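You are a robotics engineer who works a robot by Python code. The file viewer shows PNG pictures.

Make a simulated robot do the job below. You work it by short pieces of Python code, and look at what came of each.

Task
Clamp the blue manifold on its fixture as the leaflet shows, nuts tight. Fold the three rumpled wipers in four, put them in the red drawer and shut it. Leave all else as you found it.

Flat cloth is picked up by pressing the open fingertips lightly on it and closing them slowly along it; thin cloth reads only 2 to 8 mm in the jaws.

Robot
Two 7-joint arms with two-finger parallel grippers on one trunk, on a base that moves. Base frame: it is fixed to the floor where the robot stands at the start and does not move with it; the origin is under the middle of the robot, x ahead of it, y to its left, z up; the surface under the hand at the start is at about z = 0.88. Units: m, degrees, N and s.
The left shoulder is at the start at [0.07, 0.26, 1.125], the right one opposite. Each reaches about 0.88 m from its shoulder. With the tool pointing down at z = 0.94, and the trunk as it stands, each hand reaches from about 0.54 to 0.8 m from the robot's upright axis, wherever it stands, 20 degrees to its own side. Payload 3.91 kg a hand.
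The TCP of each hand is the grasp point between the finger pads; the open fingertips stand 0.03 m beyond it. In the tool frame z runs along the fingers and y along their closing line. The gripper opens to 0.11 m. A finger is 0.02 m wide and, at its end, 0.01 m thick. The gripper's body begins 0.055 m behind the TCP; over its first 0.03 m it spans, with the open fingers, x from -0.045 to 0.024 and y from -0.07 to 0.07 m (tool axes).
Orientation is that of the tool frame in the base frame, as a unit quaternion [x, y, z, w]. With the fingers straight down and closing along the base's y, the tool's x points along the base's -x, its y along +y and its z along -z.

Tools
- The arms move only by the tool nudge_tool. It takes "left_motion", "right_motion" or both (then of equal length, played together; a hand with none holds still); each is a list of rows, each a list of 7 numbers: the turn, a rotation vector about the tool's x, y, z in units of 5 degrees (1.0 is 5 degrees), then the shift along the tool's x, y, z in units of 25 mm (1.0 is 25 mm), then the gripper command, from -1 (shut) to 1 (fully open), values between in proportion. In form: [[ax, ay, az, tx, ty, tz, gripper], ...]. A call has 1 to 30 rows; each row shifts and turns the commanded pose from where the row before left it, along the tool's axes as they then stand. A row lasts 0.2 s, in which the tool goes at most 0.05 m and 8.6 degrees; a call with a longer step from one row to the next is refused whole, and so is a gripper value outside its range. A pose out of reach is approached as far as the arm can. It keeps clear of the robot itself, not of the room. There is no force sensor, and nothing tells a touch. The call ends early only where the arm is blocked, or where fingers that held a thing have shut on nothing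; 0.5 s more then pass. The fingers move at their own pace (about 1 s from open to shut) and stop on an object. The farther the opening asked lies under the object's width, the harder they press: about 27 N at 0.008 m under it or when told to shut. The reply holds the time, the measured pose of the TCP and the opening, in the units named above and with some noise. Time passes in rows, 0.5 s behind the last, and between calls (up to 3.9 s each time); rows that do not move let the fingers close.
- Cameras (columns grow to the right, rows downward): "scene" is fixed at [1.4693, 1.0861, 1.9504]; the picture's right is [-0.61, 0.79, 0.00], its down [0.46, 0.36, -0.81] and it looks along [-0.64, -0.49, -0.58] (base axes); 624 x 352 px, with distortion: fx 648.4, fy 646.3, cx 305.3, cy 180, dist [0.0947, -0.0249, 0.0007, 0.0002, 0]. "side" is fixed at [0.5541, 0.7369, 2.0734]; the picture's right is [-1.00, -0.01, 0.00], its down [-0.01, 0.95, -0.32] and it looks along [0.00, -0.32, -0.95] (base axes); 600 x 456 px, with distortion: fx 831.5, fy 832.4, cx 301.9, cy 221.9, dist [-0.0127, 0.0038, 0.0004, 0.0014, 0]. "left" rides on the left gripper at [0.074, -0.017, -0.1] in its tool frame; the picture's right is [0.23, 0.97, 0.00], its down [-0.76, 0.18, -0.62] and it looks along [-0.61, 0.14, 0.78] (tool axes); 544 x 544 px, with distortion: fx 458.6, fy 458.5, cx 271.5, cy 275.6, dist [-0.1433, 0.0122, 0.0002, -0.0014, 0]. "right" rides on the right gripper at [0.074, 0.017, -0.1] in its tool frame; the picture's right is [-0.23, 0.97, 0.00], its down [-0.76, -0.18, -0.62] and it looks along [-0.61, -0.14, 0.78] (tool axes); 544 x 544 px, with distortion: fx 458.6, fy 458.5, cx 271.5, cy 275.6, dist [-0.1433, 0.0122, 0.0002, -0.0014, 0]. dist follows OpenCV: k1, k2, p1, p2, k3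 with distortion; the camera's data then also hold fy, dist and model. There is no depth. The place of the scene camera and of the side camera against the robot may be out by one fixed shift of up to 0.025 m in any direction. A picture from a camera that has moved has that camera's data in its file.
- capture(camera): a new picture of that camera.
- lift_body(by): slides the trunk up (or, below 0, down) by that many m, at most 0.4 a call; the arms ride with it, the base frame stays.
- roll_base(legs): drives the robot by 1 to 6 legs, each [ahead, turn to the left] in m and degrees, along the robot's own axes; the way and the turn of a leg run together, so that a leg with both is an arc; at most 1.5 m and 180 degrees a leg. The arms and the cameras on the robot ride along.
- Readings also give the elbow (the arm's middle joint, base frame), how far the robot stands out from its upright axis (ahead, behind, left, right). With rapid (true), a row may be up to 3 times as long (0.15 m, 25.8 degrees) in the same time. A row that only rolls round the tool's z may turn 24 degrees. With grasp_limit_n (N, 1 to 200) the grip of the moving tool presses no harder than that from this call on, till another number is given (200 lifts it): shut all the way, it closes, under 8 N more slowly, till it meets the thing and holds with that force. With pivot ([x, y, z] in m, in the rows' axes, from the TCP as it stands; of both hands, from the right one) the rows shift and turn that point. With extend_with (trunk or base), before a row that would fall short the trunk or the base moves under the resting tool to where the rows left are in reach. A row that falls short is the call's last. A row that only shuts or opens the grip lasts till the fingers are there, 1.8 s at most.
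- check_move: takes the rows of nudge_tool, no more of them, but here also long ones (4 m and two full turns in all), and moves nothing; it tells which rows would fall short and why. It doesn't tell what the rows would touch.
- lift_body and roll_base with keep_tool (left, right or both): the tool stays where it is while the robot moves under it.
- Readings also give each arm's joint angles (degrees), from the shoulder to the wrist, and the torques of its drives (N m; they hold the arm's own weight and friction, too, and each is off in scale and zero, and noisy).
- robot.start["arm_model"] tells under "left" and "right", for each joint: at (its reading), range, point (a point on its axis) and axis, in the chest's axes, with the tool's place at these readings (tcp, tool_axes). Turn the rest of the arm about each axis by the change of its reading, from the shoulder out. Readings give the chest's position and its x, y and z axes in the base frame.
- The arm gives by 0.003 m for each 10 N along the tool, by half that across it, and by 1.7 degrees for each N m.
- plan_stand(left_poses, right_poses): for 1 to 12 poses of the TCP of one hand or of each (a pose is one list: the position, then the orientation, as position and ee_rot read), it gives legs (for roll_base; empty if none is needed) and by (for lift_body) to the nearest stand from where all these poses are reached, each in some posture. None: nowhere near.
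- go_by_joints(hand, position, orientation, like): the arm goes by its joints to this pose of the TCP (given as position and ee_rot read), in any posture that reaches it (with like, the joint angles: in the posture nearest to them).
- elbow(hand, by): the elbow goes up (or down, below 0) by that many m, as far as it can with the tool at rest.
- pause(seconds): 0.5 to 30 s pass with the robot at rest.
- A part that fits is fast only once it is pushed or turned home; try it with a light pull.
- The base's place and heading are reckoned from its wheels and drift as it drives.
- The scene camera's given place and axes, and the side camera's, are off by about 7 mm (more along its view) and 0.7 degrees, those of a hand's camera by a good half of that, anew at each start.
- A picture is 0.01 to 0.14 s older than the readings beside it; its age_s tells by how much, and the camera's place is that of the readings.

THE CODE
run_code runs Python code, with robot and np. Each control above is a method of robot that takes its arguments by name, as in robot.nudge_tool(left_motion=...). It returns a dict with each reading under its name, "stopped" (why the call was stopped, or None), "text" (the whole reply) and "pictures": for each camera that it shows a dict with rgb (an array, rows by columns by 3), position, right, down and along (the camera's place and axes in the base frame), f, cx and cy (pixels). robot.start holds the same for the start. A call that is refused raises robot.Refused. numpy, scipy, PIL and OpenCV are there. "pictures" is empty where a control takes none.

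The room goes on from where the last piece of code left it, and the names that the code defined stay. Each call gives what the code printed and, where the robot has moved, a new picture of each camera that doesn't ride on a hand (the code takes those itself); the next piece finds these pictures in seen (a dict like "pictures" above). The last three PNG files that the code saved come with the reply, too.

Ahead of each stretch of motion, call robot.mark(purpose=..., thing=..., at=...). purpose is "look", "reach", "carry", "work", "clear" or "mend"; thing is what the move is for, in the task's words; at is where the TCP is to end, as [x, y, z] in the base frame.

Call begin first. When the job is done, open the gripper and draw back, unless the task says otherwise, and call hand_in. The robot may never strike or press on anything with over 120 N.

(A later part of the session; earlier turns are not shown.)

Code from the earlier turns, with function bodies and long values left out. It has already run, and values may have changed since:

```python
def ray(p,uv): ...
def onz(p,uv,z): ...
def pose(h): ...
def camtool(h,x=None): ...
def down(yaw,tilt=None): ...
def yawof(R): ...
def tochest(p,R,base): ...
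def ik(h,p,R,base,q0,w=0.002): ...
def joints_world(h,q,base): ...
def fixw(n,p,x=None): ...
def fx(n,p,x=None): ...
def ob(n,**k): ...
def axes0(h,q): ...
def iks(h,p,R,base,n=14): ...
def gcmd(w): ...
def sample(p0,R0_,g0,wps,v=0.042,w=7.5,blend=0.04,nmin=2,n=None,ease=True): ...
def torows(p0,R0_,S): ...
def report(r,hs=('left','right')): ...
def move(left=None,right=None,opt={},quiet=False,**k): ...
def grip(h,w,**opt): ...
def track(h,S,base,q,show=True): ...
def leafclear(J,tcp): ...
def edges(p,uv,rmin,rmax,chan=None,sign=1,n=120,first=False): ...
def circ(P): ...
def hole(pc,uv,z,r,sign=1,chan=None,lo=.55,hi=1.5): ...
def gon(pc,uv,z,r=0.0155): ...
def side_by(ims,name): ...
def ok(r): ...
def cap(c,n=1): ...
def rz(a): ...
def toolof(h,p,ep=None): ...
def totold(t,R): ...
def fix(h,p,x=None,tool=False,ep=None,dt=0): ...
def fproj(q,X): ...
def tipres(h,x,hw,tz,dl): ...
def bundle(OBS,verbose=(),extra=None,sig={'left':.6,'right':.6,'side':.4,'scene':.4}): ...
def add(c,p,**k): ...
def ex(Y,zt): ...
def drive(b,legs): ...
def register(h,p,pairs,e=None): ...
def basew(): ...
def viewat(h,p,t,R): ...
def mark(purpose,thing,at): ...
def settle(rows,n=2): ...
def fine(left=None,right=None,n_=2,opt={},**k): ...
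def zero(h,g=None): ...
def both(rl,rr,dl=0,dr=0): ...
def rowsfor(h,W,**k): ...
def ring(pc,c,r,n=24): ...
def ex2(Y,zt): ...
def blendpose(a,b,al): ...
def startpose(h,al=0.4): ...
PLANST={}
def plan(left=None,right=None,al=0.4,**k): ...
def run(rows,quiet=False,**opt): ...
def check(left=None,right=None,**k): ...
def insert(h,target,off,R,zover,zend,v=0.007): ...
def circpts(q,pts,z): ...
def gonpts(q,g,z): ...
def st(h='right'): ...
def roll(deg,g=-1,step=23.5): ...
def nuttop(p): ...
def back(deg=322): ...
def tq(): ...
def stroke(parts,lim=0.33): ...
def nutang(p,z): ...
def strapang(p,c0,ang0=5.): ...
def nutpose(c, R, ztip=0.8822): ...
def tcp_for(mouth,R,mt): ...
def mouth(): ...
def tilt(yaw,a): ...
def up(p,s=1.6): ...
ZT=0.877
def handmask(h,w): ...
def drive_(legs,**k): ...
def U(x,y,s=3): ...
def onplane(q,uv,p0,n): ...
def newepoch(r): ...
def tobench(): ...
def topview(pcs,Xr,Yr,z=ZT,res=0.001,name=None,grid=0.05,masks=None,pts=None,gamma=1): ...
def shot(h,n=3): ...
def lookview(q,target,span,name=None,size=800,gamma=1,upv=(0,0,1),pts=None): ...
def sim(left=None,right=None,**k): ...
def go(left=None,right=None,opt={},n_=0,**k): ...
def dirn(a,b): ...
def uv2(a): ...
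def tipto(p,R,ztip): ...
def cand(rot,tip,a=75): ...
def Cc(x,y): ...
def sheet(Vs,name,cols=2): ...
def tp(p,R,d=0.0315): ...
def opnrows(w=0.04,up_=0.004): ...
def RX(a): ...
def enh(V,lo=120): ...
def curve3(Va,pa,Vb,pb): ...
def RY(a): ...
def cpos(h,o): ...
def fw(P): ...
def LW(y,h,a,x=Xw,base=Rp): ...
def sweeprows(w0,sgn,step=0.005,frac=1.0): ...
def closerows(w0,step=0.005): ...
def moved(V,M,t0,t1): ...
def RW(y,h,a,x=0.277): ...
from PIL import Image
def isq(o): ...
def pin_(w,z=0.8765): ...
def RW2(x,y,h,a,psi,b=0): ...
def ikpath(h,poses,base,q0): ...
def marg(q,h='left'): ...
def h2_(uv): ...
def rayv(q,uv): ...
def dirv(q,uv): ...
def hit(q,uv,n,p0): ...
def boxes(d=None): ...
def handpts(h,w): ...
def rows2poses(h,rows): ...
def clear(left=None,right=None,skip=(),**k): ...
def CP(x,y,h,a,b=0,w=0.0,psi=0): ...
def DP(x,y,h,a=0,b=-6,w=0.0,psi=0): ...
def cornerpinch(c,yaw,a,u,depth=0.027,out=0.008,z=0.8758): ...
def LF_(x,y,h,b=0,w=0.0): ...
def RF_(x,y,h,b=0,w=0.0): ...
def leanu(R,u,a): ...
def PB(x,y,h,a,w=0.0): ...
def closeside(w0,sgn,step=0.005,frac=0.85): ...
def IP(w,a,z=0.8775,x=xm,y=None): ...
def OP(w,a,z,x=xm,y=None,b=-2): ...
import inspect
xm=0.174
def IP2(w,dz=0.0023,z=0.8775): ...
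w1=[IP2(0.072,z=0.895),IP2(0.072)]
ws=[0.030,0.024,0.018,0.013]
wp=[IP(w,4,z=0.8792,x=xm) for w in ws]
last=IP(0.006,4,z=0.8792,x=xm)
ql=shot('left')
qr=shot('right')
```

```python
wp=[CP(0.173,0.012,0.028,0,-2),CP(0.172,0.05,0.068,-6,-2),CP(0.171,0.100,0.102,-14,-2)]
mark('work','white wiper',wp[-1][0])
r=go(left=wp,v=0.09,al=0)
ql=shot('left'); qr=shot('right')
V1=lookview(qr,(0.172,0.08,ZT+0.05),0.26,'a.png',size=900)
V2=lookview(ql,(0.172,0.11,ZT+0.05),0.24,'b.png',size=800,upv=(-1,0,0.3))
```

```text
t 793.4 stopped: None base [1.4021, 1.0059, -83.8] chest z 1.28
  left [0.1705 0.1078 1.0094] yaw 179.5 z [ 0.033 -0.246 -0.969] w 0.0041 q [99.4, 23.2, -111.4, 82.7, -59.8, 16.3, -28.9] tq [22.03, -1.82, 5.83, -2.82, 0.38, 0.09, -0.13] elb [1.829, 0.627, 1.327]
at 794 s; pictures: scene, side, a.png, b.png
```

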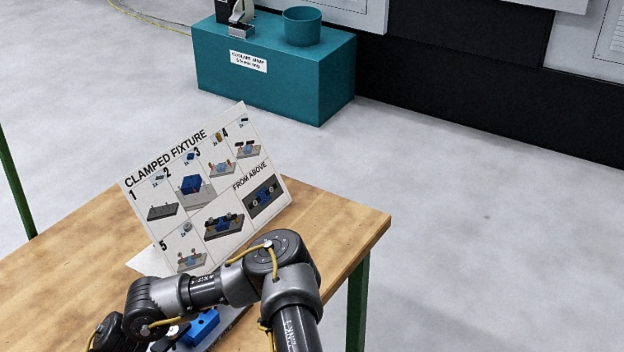

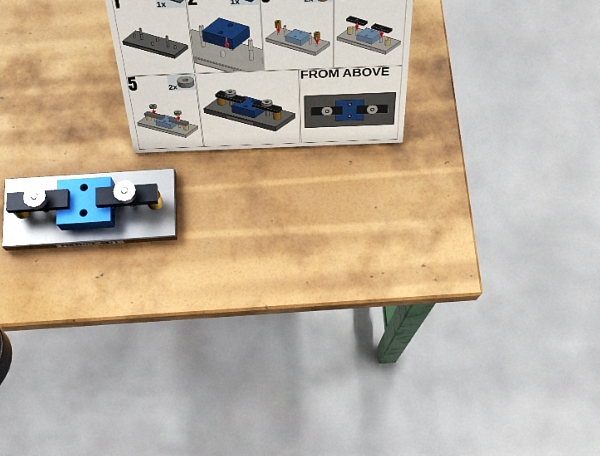

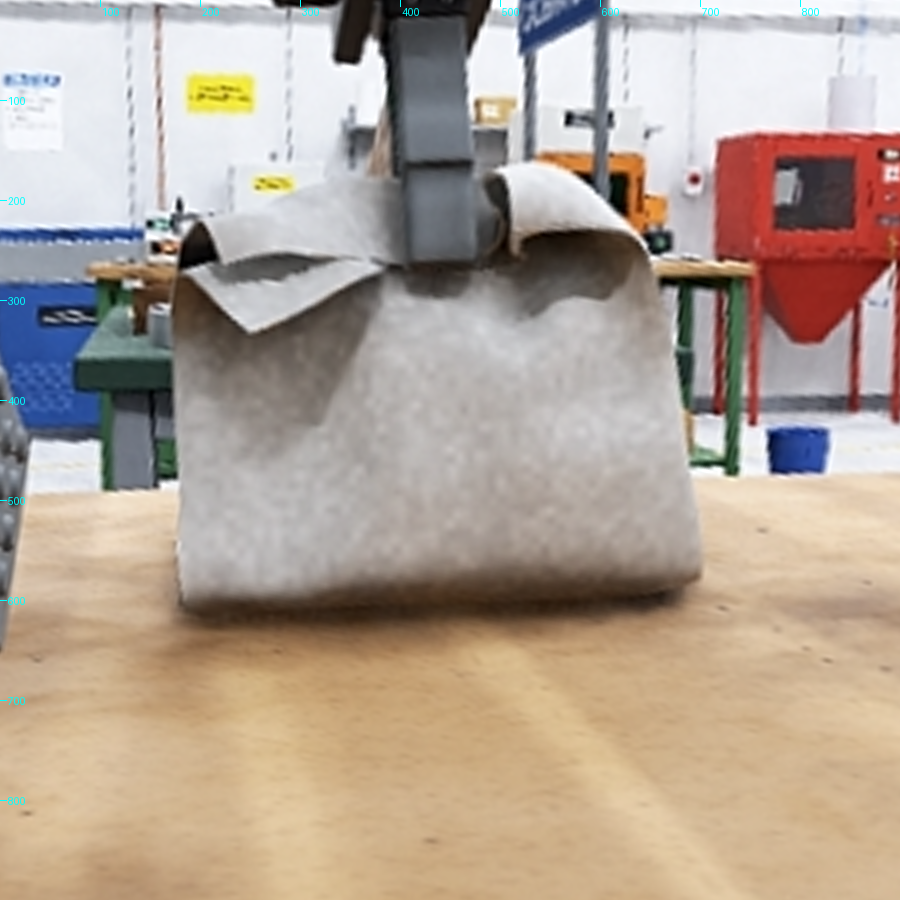

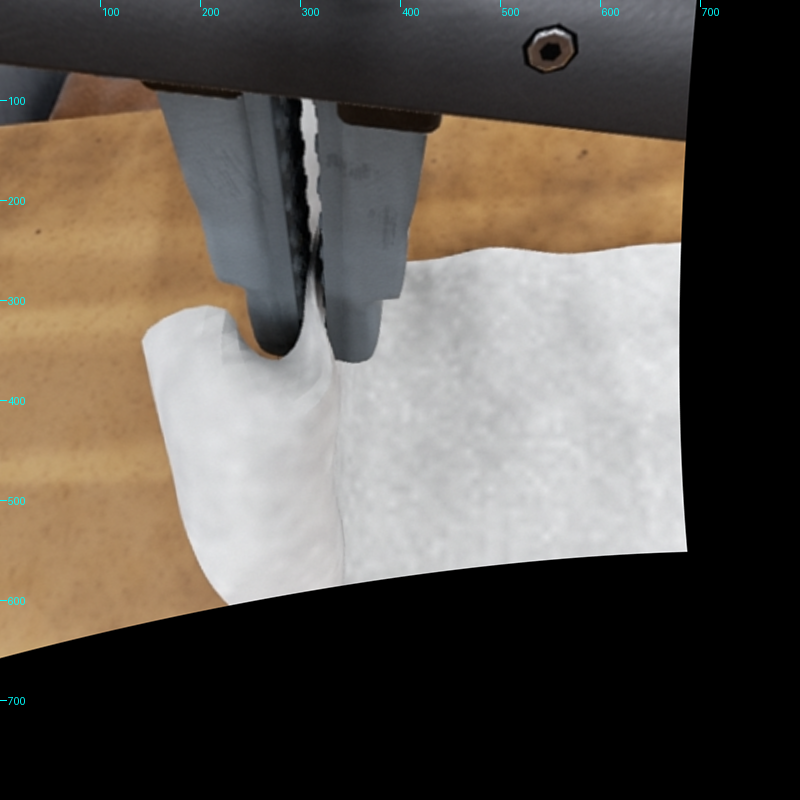

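```python
wp=[CP(0.171,0.150,0.072,-28,-2),CP(0.171,0.200,0.026,-40,-2)]
mark('work','white wiper',wp[-1][0])
r=go(left=wp,v=0.08)
ql=shot('left'); qr=shot('right')
V1=lookview(qr,(0.172,0.15,ZT+0.03),0.24,'a.png',size=900)
V2=lookview(ql,(0.172,0.20,ZT+0.02),0.24,'b.png',size=800,upv=(-1,0,0.3))
topview([ql],(0.03,0.33),(0.0,0.35),z=ZT+0.004,res=0.0005,name='c.png',grid=0.025)
```

```text
t 795.4 stopped: None base [1.4021, 1.0059, -83.8] chest z 1.28
  left [0.1703 0.2205 0.9267] yaw 179.8 z [ 0.027 -0.643 -0.765] w 0.0041 q [83.5, 41.2, -109.3, 71.2, -40.6, 35.2, -51.6] tq [20.61, -0.47, 5.9, -1.19, 0.71, 0.43, -0.08] elb [1.926, 0.693, 1.235]
at 796 s; pictures: scene, side, a.png, b.png, c.png
```

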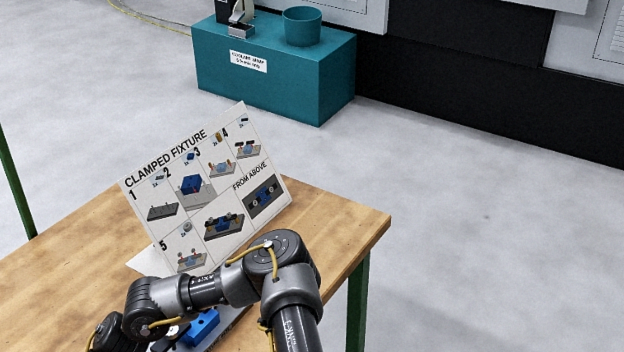

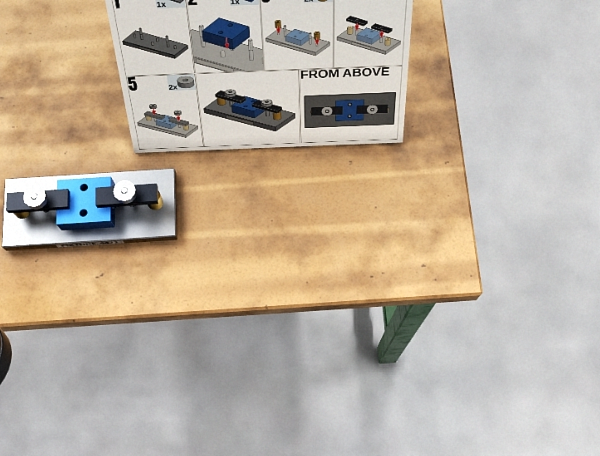

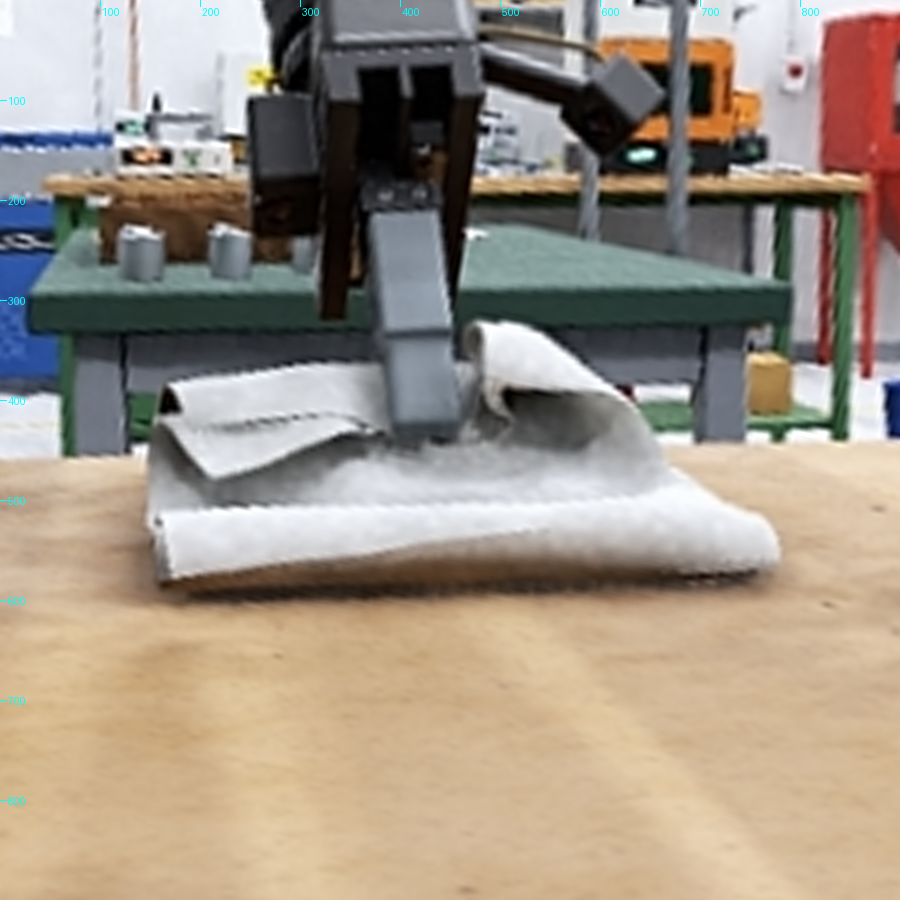

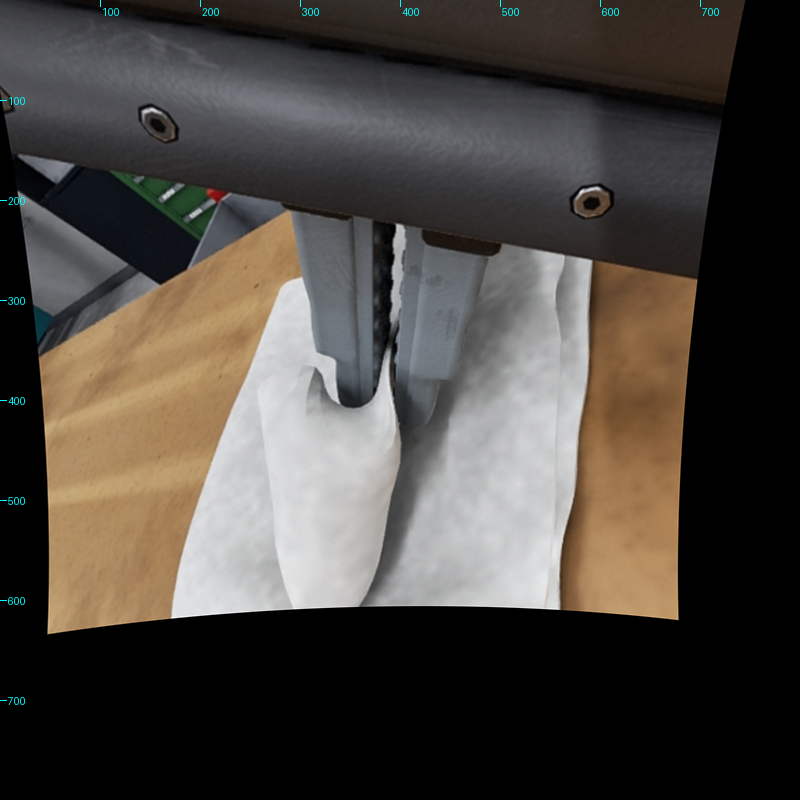

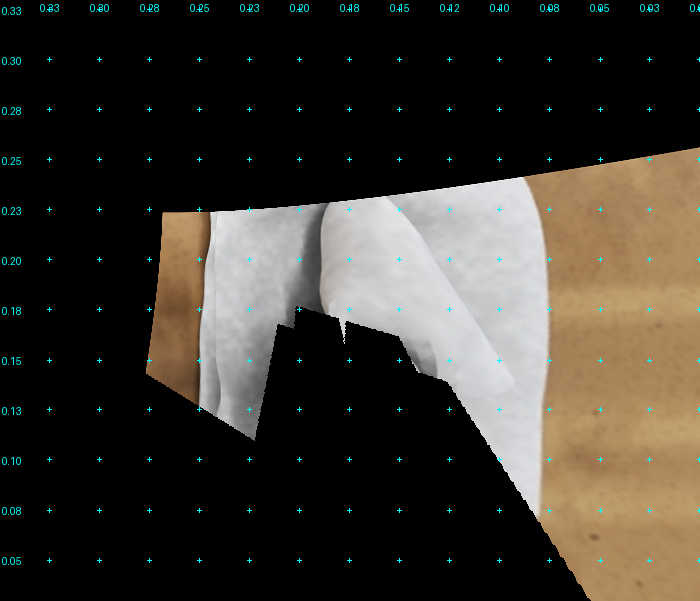

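```python
p0,R0,_=CP(0.171,0.200,0.026,-40,-2)
print(R0[:,1])
def OW(w,dp=(0,0,0)): return (p0+R0[:,1]*(w-0.004)/2+np.array(dp),R0,w)
wp=[OW(0.02),OW(0.045),OW(0.075)]
mark('clear','white wiper',wp[-1][0])
r=go(left=wp,v=0.035,al=0,n_=1)
ql=shot('left'); qr=shot('right')
V1=lookview(qr,(0.172,0.15,ZT+0.03),0.24,'a.png',size=900)
V2=lookview(ql,(0.172,0.20,ZT+0.02),0.24,'b.png',size=800,upv=(-1,0,0.3))
```

```text
[-0.0312 -0.766   0.6421]
t 796.6 stopped: None base [1.4021, 1.0059, -83.8] chest z 1.28
  left [0.169  0.1935 0.9497] yaw 179.8 z [ 0.027 -0.642 -0.766] w 0.0745 q [85.2, 40.8, -107.2, 75.8, -42.1, 31.9, -47.7] tq [20.84, 0.25, 6.33, -1.49, 0.8, 0.51, -0.15] elb [1.924, 0.69, 1.245]
at 797 s; pictures: scene, side, a.png, b.png
```

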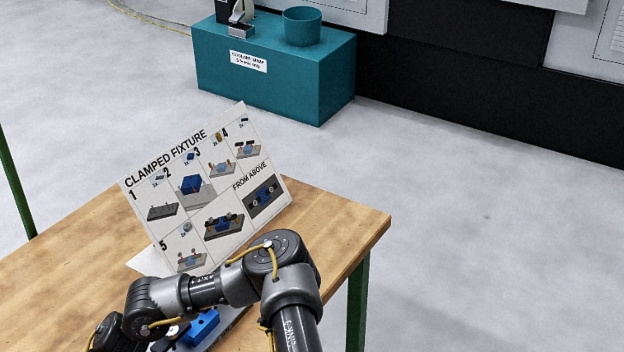

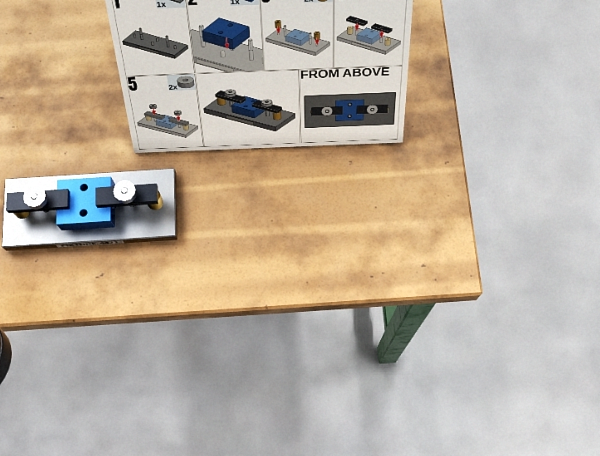

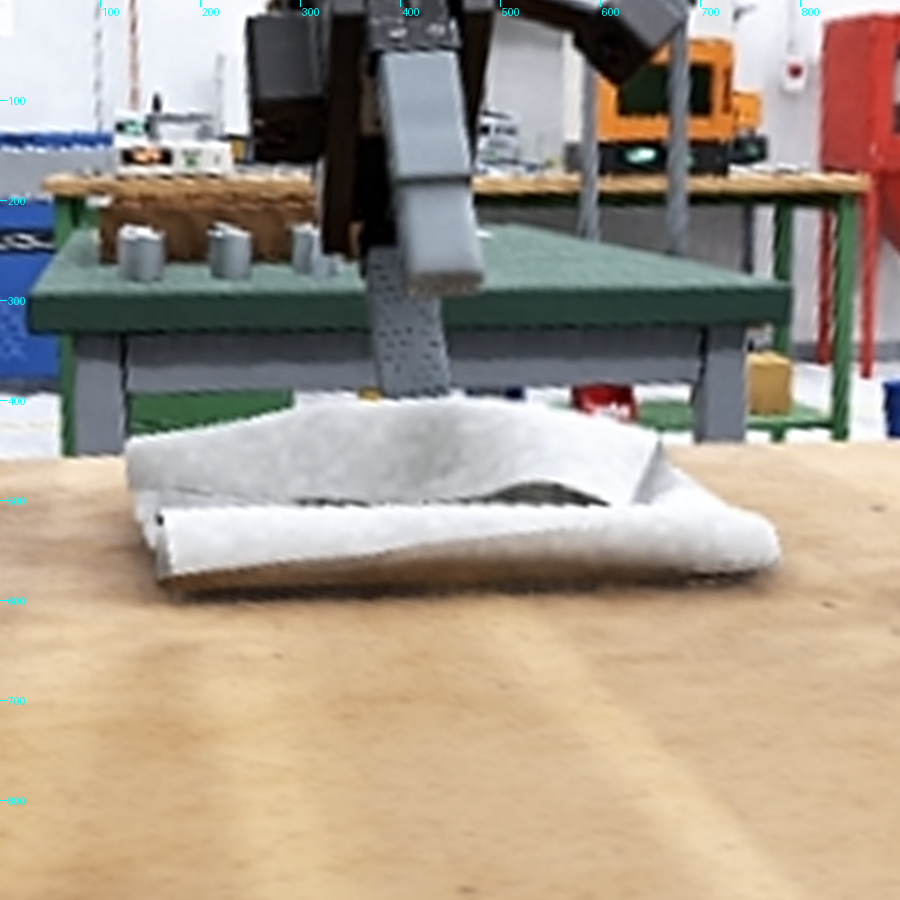

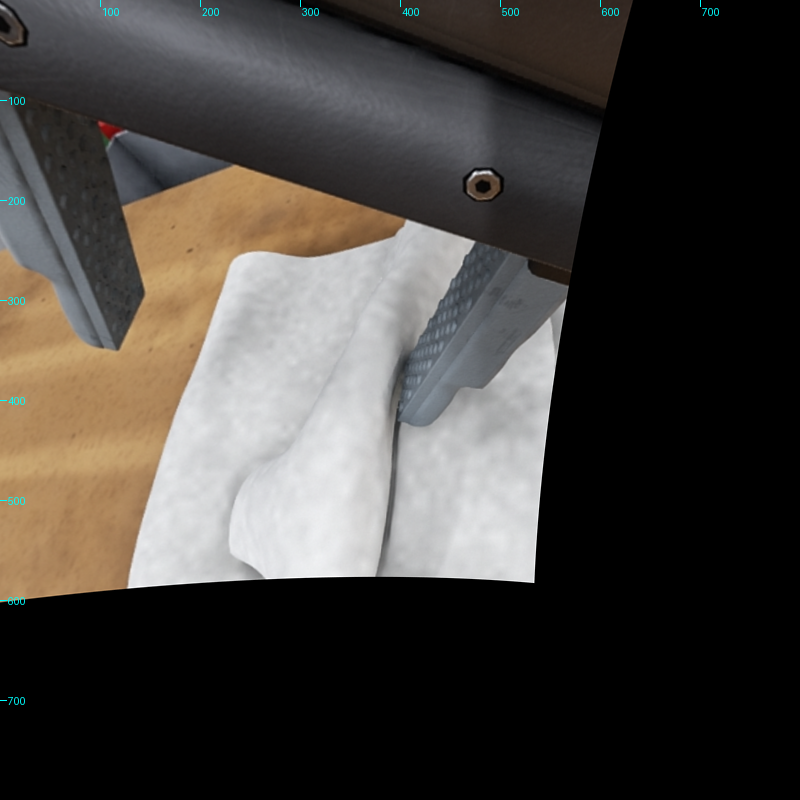

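```python
V1=lookview(qr,(0.172,0.17,ZT+0.02),0.20,'a.png',size=1200,gamma=1.5)
Image.fromarray(ql['rgb']).resize((1088,1088),Image.BICUBIC).save('b.png')
print(ql['position'],qr['position'])
V0=lookview(qr,(0.172,0.15,ZT+0.03),0.24,None,size=900)
for uv,z in [((165,585),0.004),((770,572),0.004),((465,588),0.002)]: print(uv,onz(V0,uv,ZT+z).round(3))
def ony(p,uv,y):
    d=ray(p,uv)[0]; o=np.array(p['position']); return o+(y-o[1])/d[1]*d
for uv,y in [((420,398),0.195),((420,500),0.165),((127,440),0.21),((660,440),0.19),((420,505),0.11),((540,482),0.165)]: print(uv,(ony(V0,uv,y)-[0,0,ZT]).round(3))
```

```text
[0.2399 0.2673 1.0217] [ 0.0943 -0.4126  0.9901]
(165, 585) [0.096 0.109 0.881]
(770, 572) [0.247 0.104 0.881]
(465, 588) [0.17  0.105 0.879]
(420, 398) [0.17  0.195 0.039]
(420, 500) [0.166 0.165 0.014]
(127, 440) [0.086 0.21  0.026]
(660, 440) [0.239 0.19  0.026]
(420, 505) [0.159 0.11  0.022]
(540, 482) [0.199 0.165 0.018]
at 797 s; pictures: a.png, b.png
```

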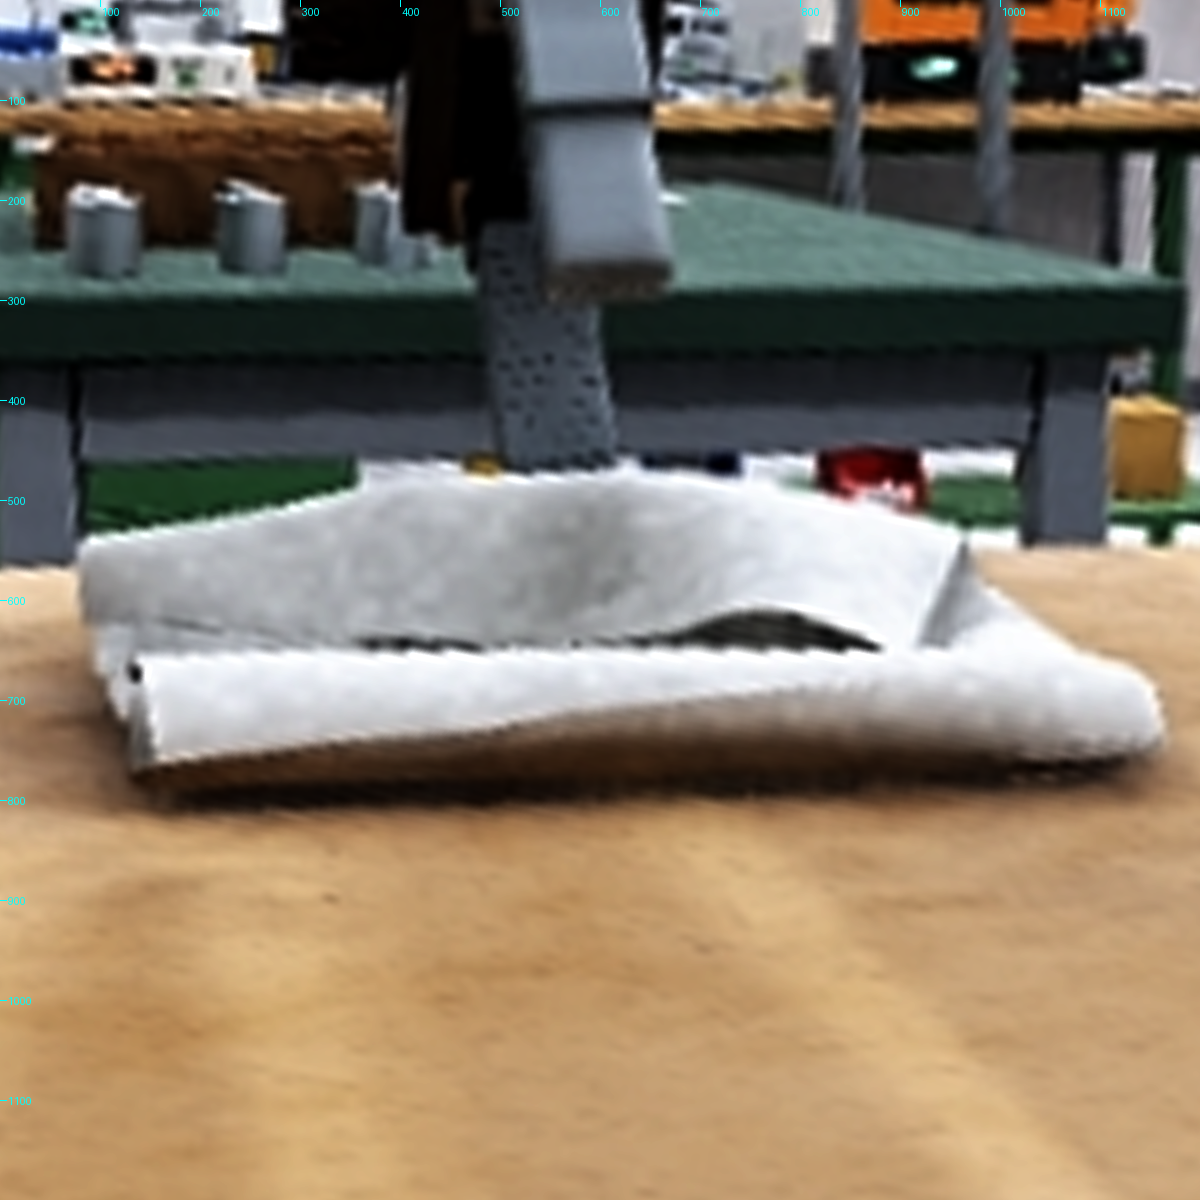

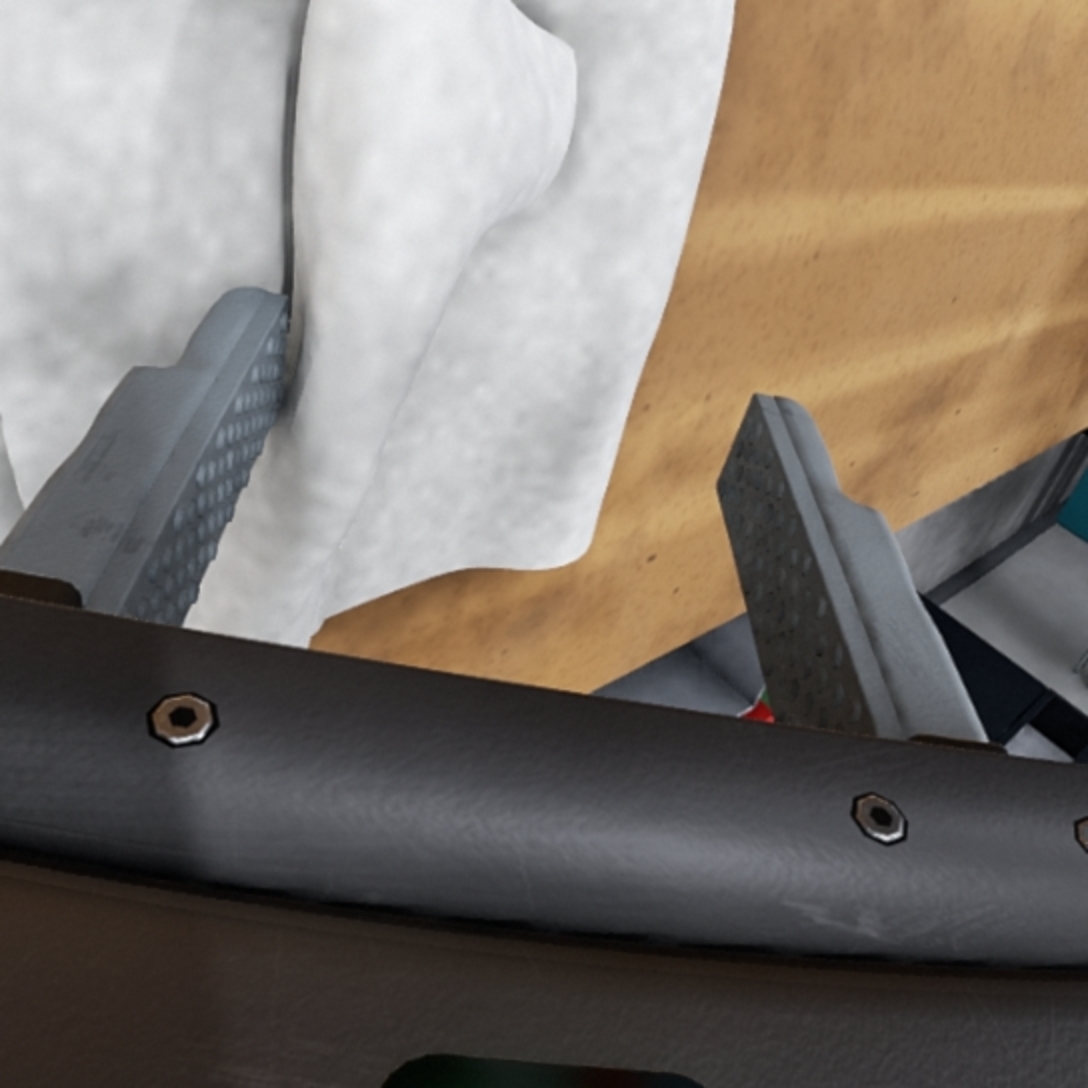

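```python
wp=[OP(0.085,-14,ZT+0.043,x=0.176,y=0.145),OP(0.09,5,ZT+0.017,x=0.18,y=0.149)]
mark('mend','white wiper',wp[-1][0])
r=go(left=wp,v=0.07,al=0)
ql=shot('left'); qr=shot('right')
V1=lookview(qr,(0.172,0.17,ZT+0.02),0.22,'a.png',size=1000,gamma=1.5)
V2=lookview(ql,(0.172,0.19,ZT+0.01),0.22,'b.png',size=900,upv=(-1,0,0.3),gamma=1.6)
```

```text
t 798.4 stopped: None base [1.4021, 1.0059, -83.7] chest z 1.2795
  left [0.1789 0.1911 0.9287] yaw 179.6 z [ 0.034  0.084 -0.996] w 0.0896 q [94.8, 18.4, -121.9, 73.7, -64.7, 8.4, -34.5] tq [23.64, -0.82, 4.37, -2.66, -0.33, -0.28, -0.13] elb [1.802, 0.612, 1.294]
at 798 s; pictures: scene, side, a.png, b.png
```

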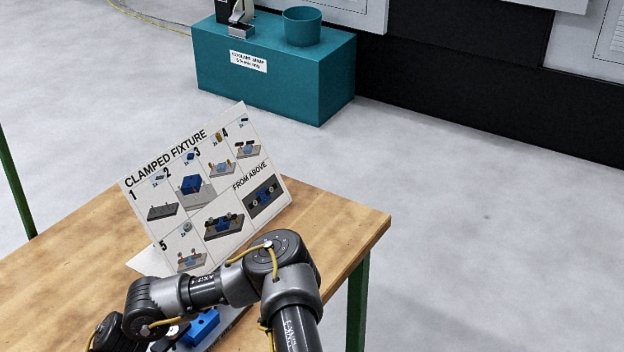

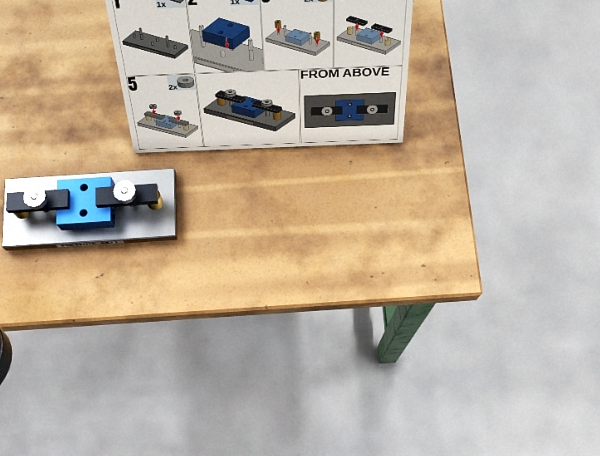

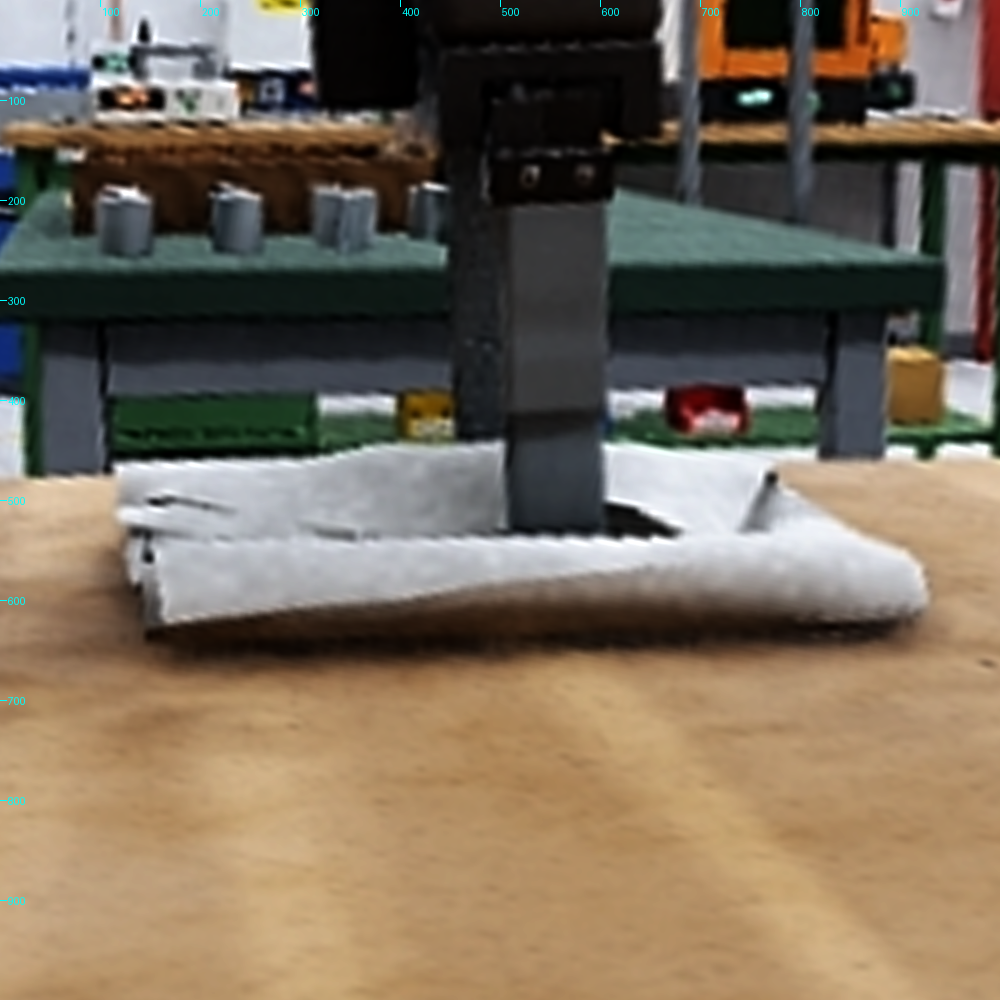

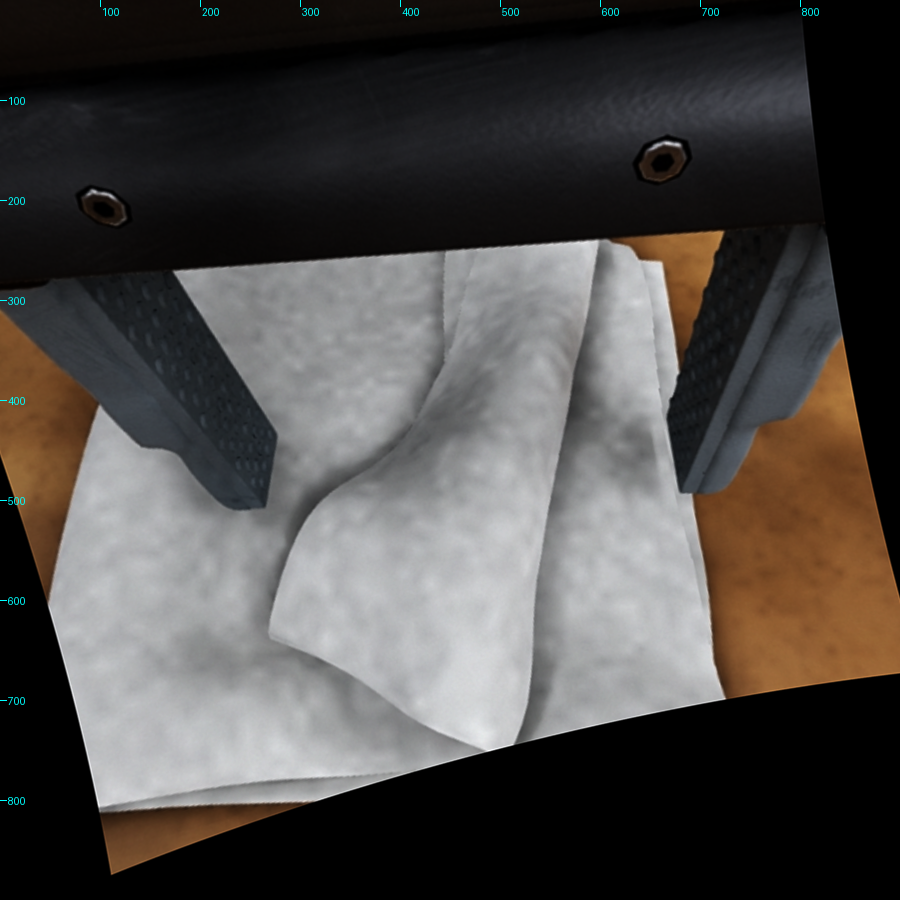

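```python
def OPh(y,h,a,x=0.195,w=0.09): return OP(w,a,ZT+h,x=x,y=y)
wp=[OPh(0.152,0.0115,28,x=0.192),OPh(0.176,0.0115,32),OPh(0.192,0.032,24),OPh(0.210,0.050,8),OPh(0.238,0.040,-4,x=0.193),OPh(0.265,0.036,-8,x=0.19)]
clear(wp,None)
mark('mend','white wiper',wp[-1][0])
r=go(left=wp,v=0.05,al=0,blend=0.008)
ql=shot('left'); qr=shot('right')
V1=lookview(qr,(0.172,0.17,ZT+0.02),0.22,'a.png',size=1000,gamma=1.5)
V2=lookview(ql,(0.172,0.21,ZT+0.01),0.25,'b.png',size=900,upv=(-1,0,0.3),gamma=1.6)
```

```text
left 11 rows; wrist 0.561..0.586 {'bench': (0.007, 'finger', 3)} end [0.19  0.314 0.938]
   every row is in reach
t 801.1 stopped: None base [1.4021, 1.0059, -83.8] chest z 1.2795
  left [0.1894 0.3143 0.9369] yaw 179.5 z [ 0.034 -0.139 -0.99 ] w 0.0896 q [94.7, 34.4, -121.8, 66.9, -57.8, 20.2, -54.8] tq [22.16, -1.1, 4.44, -2.71, 0.19, -0.07, -0.12] elb [1.895, 0.663, 1.29]
at 801 s; pictures: scene, side, a.png, b.png
```

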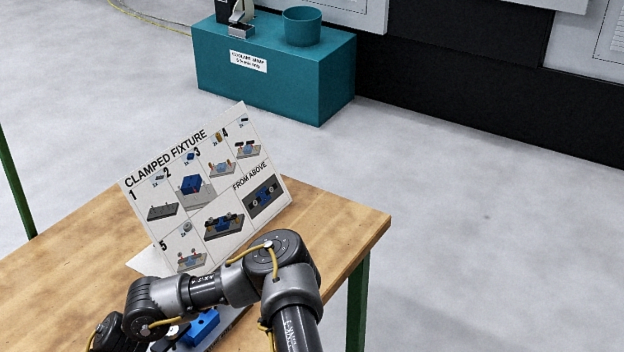

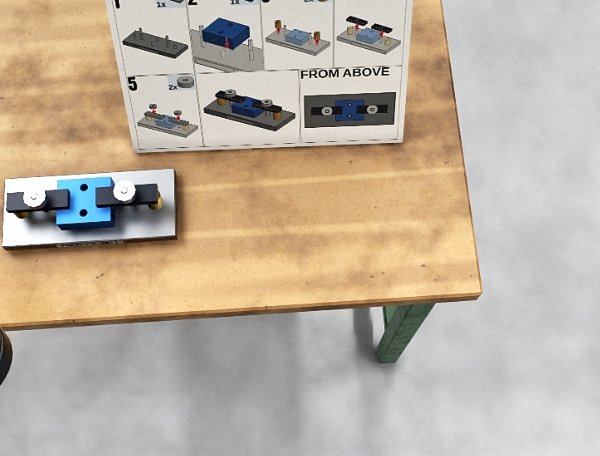

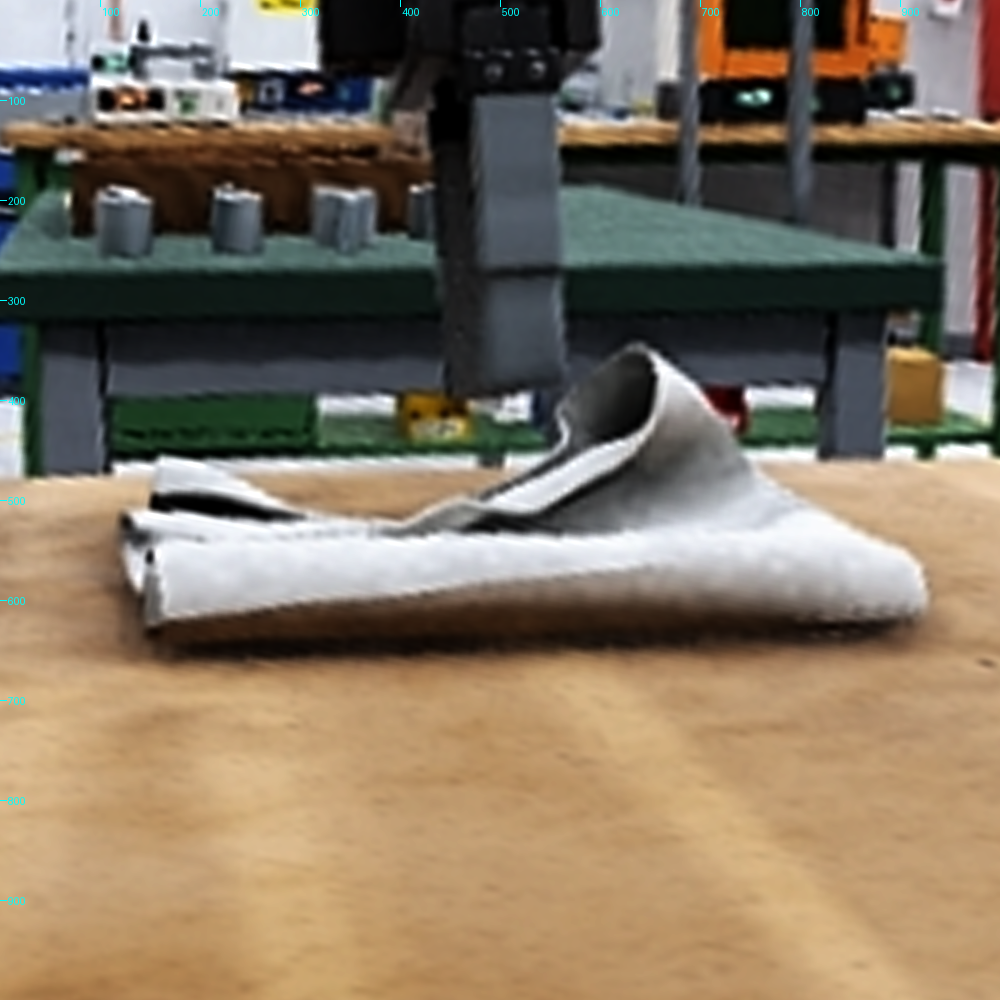

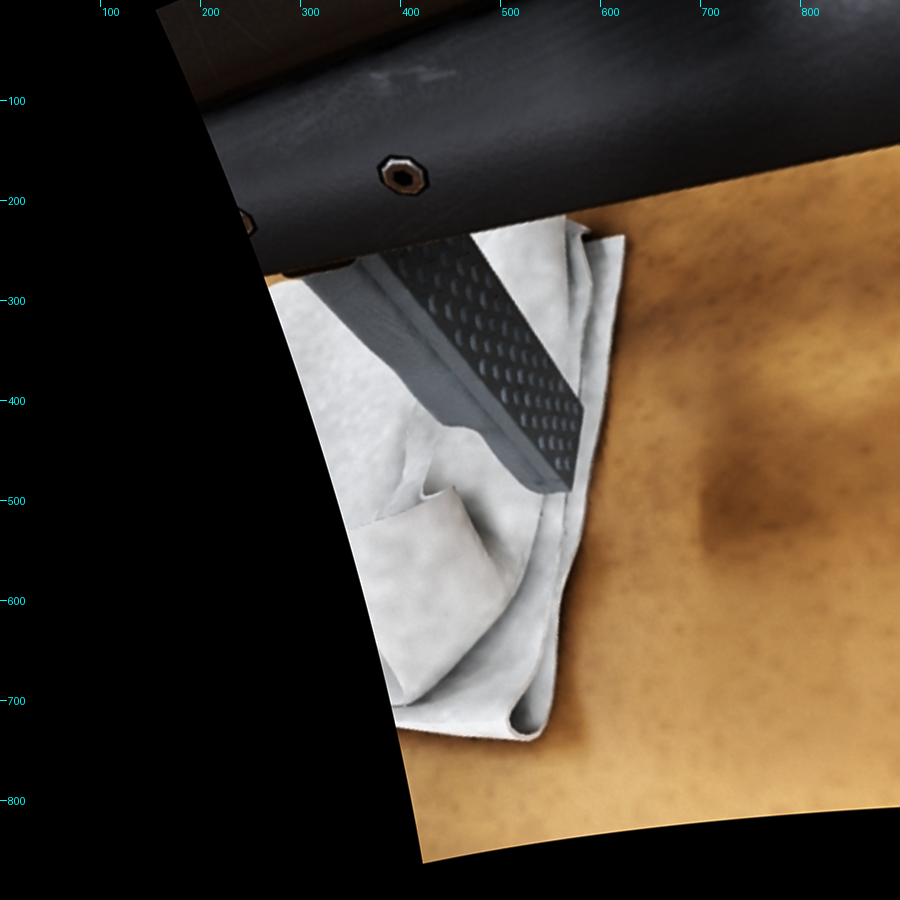

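```python
wp=[CP(0.205,0.285,0.085,-4,-2,w=0.10),CP(0.222,0.20,0.11,4,0,w=0.105)]
mark('mend','white wiper',wp[-1][0])
r=go(left=wp,v=0.15)
ql=shot('left'); qr=shot('right')
V2=lookview(ql,(0.172,0.18,ZT+0.01),0.24,'b.png',size=1000,upv=(-1,0,0.3),gamma=2)
topview([ql],(0.05,0.29),(0.05,0.30),z=ZT+0.008,res=0.0003,name='c.png',grid=0.025,gamma=2)
```

```text
Traceback (most recent call last):
  File "code289", line 3, in <module>
    r=go(left=wp,v=0.15)
  File "code83", line 11, in go
    PLANST.update(keep);return run(settle(rows,n_),**opt)
                               ~~~^^^^^^^^^^^^^^^^^^^^^^^
  File "code39", line 25, in run
    r=robot.nudge_tool(**{h+'_motion':rows[h][i:i+30] for h in rows},**opt)
Refused: row 2 steps farther than a row can; nothing moved
at 801 s; pictures: scene, side
```

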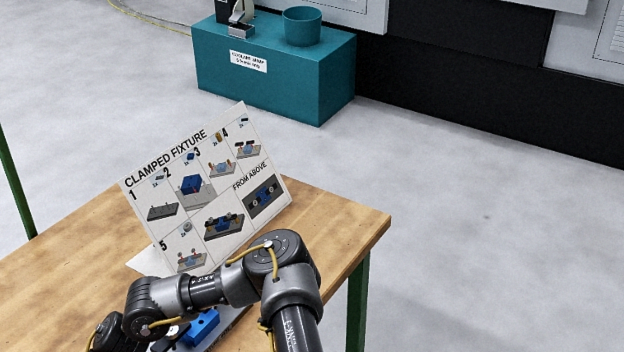

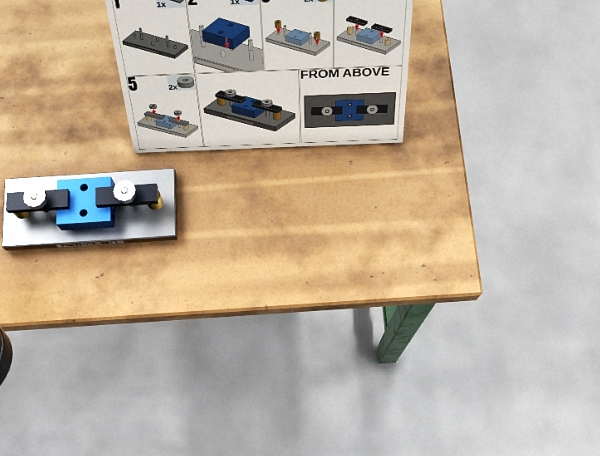

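```python
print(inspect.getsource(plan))
r=go(left=wp,v=0.10)
ql=shot('left'); qr=shot('right')
V2=lookview(ql,(0.172,0.18,ZT+0.01),0.24,'b.png',size=1000,upv=(-1,0,0.3),gamma=2)
topview([ql],(0.05,0.29),(0.05,0.30),z=ZT+0.008,res=0.0003,name='c.png',grid=0.025,gamma=2)
```

```text
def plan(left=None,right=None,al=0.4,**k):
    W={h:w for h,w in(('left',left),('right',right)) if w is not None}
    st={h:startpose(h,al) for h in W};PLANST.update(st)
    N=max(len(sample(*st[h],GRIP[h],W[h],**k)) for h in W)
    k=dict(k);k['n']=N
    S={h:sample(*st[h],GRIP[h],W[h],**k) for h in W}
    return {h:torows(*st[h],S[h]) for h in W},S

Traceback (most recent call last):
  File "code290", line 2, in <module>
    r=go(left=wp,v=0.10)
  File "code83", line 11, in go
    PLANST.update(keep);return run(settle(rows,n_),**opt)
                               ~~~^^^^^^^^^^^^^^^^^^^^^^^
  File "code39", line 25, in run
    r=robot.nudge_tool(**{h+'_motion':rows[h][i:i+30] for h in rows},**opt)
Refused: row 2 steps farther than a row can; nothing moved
at 801 s; pictures: scene, side
```

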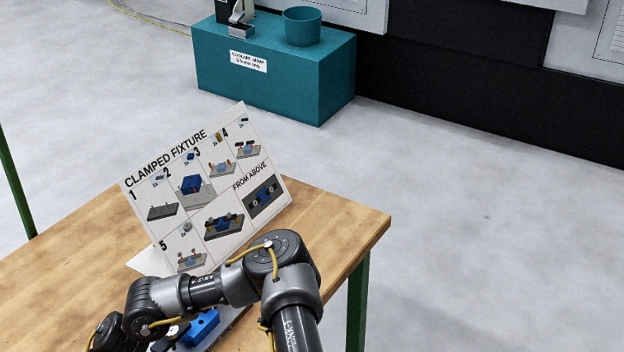

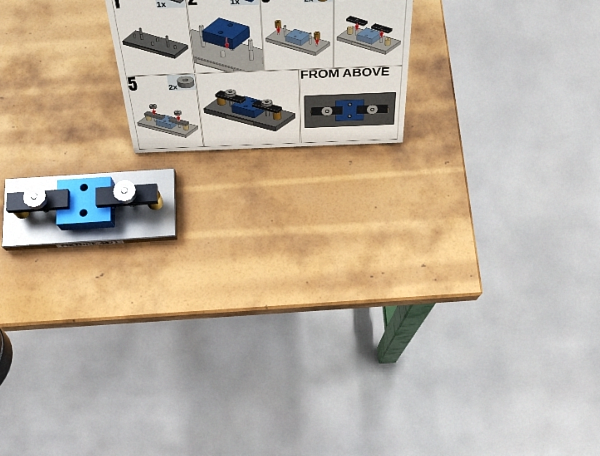

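```python
rows,S=plan(wp,None,v=0.10); PLANST.clear(); print(np.round(rows['left'],2))
```

```text
[[ 0.43  0.    0.    0.36  0.75 -1.12  0.74]
 [ 0.85 -0.13 -0.    0.55  1.72 -1.13  0.85]
 [ 0.76 -0.2   0.    0.37  1.69 -0.43  0.89]
 [ 0.35 -0.09 -0.    0.17  0.78 -0.25  0.91]]
at 801 s; pictures: none, as the robot has not moved
```

```python
r=go(left=wp,v=0.035)
ql=shot('left'); qr=shot('right')
V2=lookview(ql,(0.172,0.18,ZT+0.01),0.24,'b.png',size=1000,upv=(-1,0,0.3),gamma=2)
topview([ql],(0.05,0.29),(0.05,0.30),z=ZT+0.008,res=0.0003,name='c.png',grid=0.025,gamma=2)
```

```text
t 803.2 stopped: None base [1.4021, 1.0059, -83.7] chest z 1.2803
  left [0.2222 0.1977 1.0182] yaw 179.4 z [ 0.     0.065 -0.998] w 0.1032 q [102.2, 13.3, -124.5, 59.2, -71.1, 23.6, -45.2] tq [24.8, -0.67, 3.94, -3.74, -0.14, -0.22, -0.19] elb [1.77, 0.607, 1.342]
at 803 s; pictures: scene, side, b.png, c.png
```

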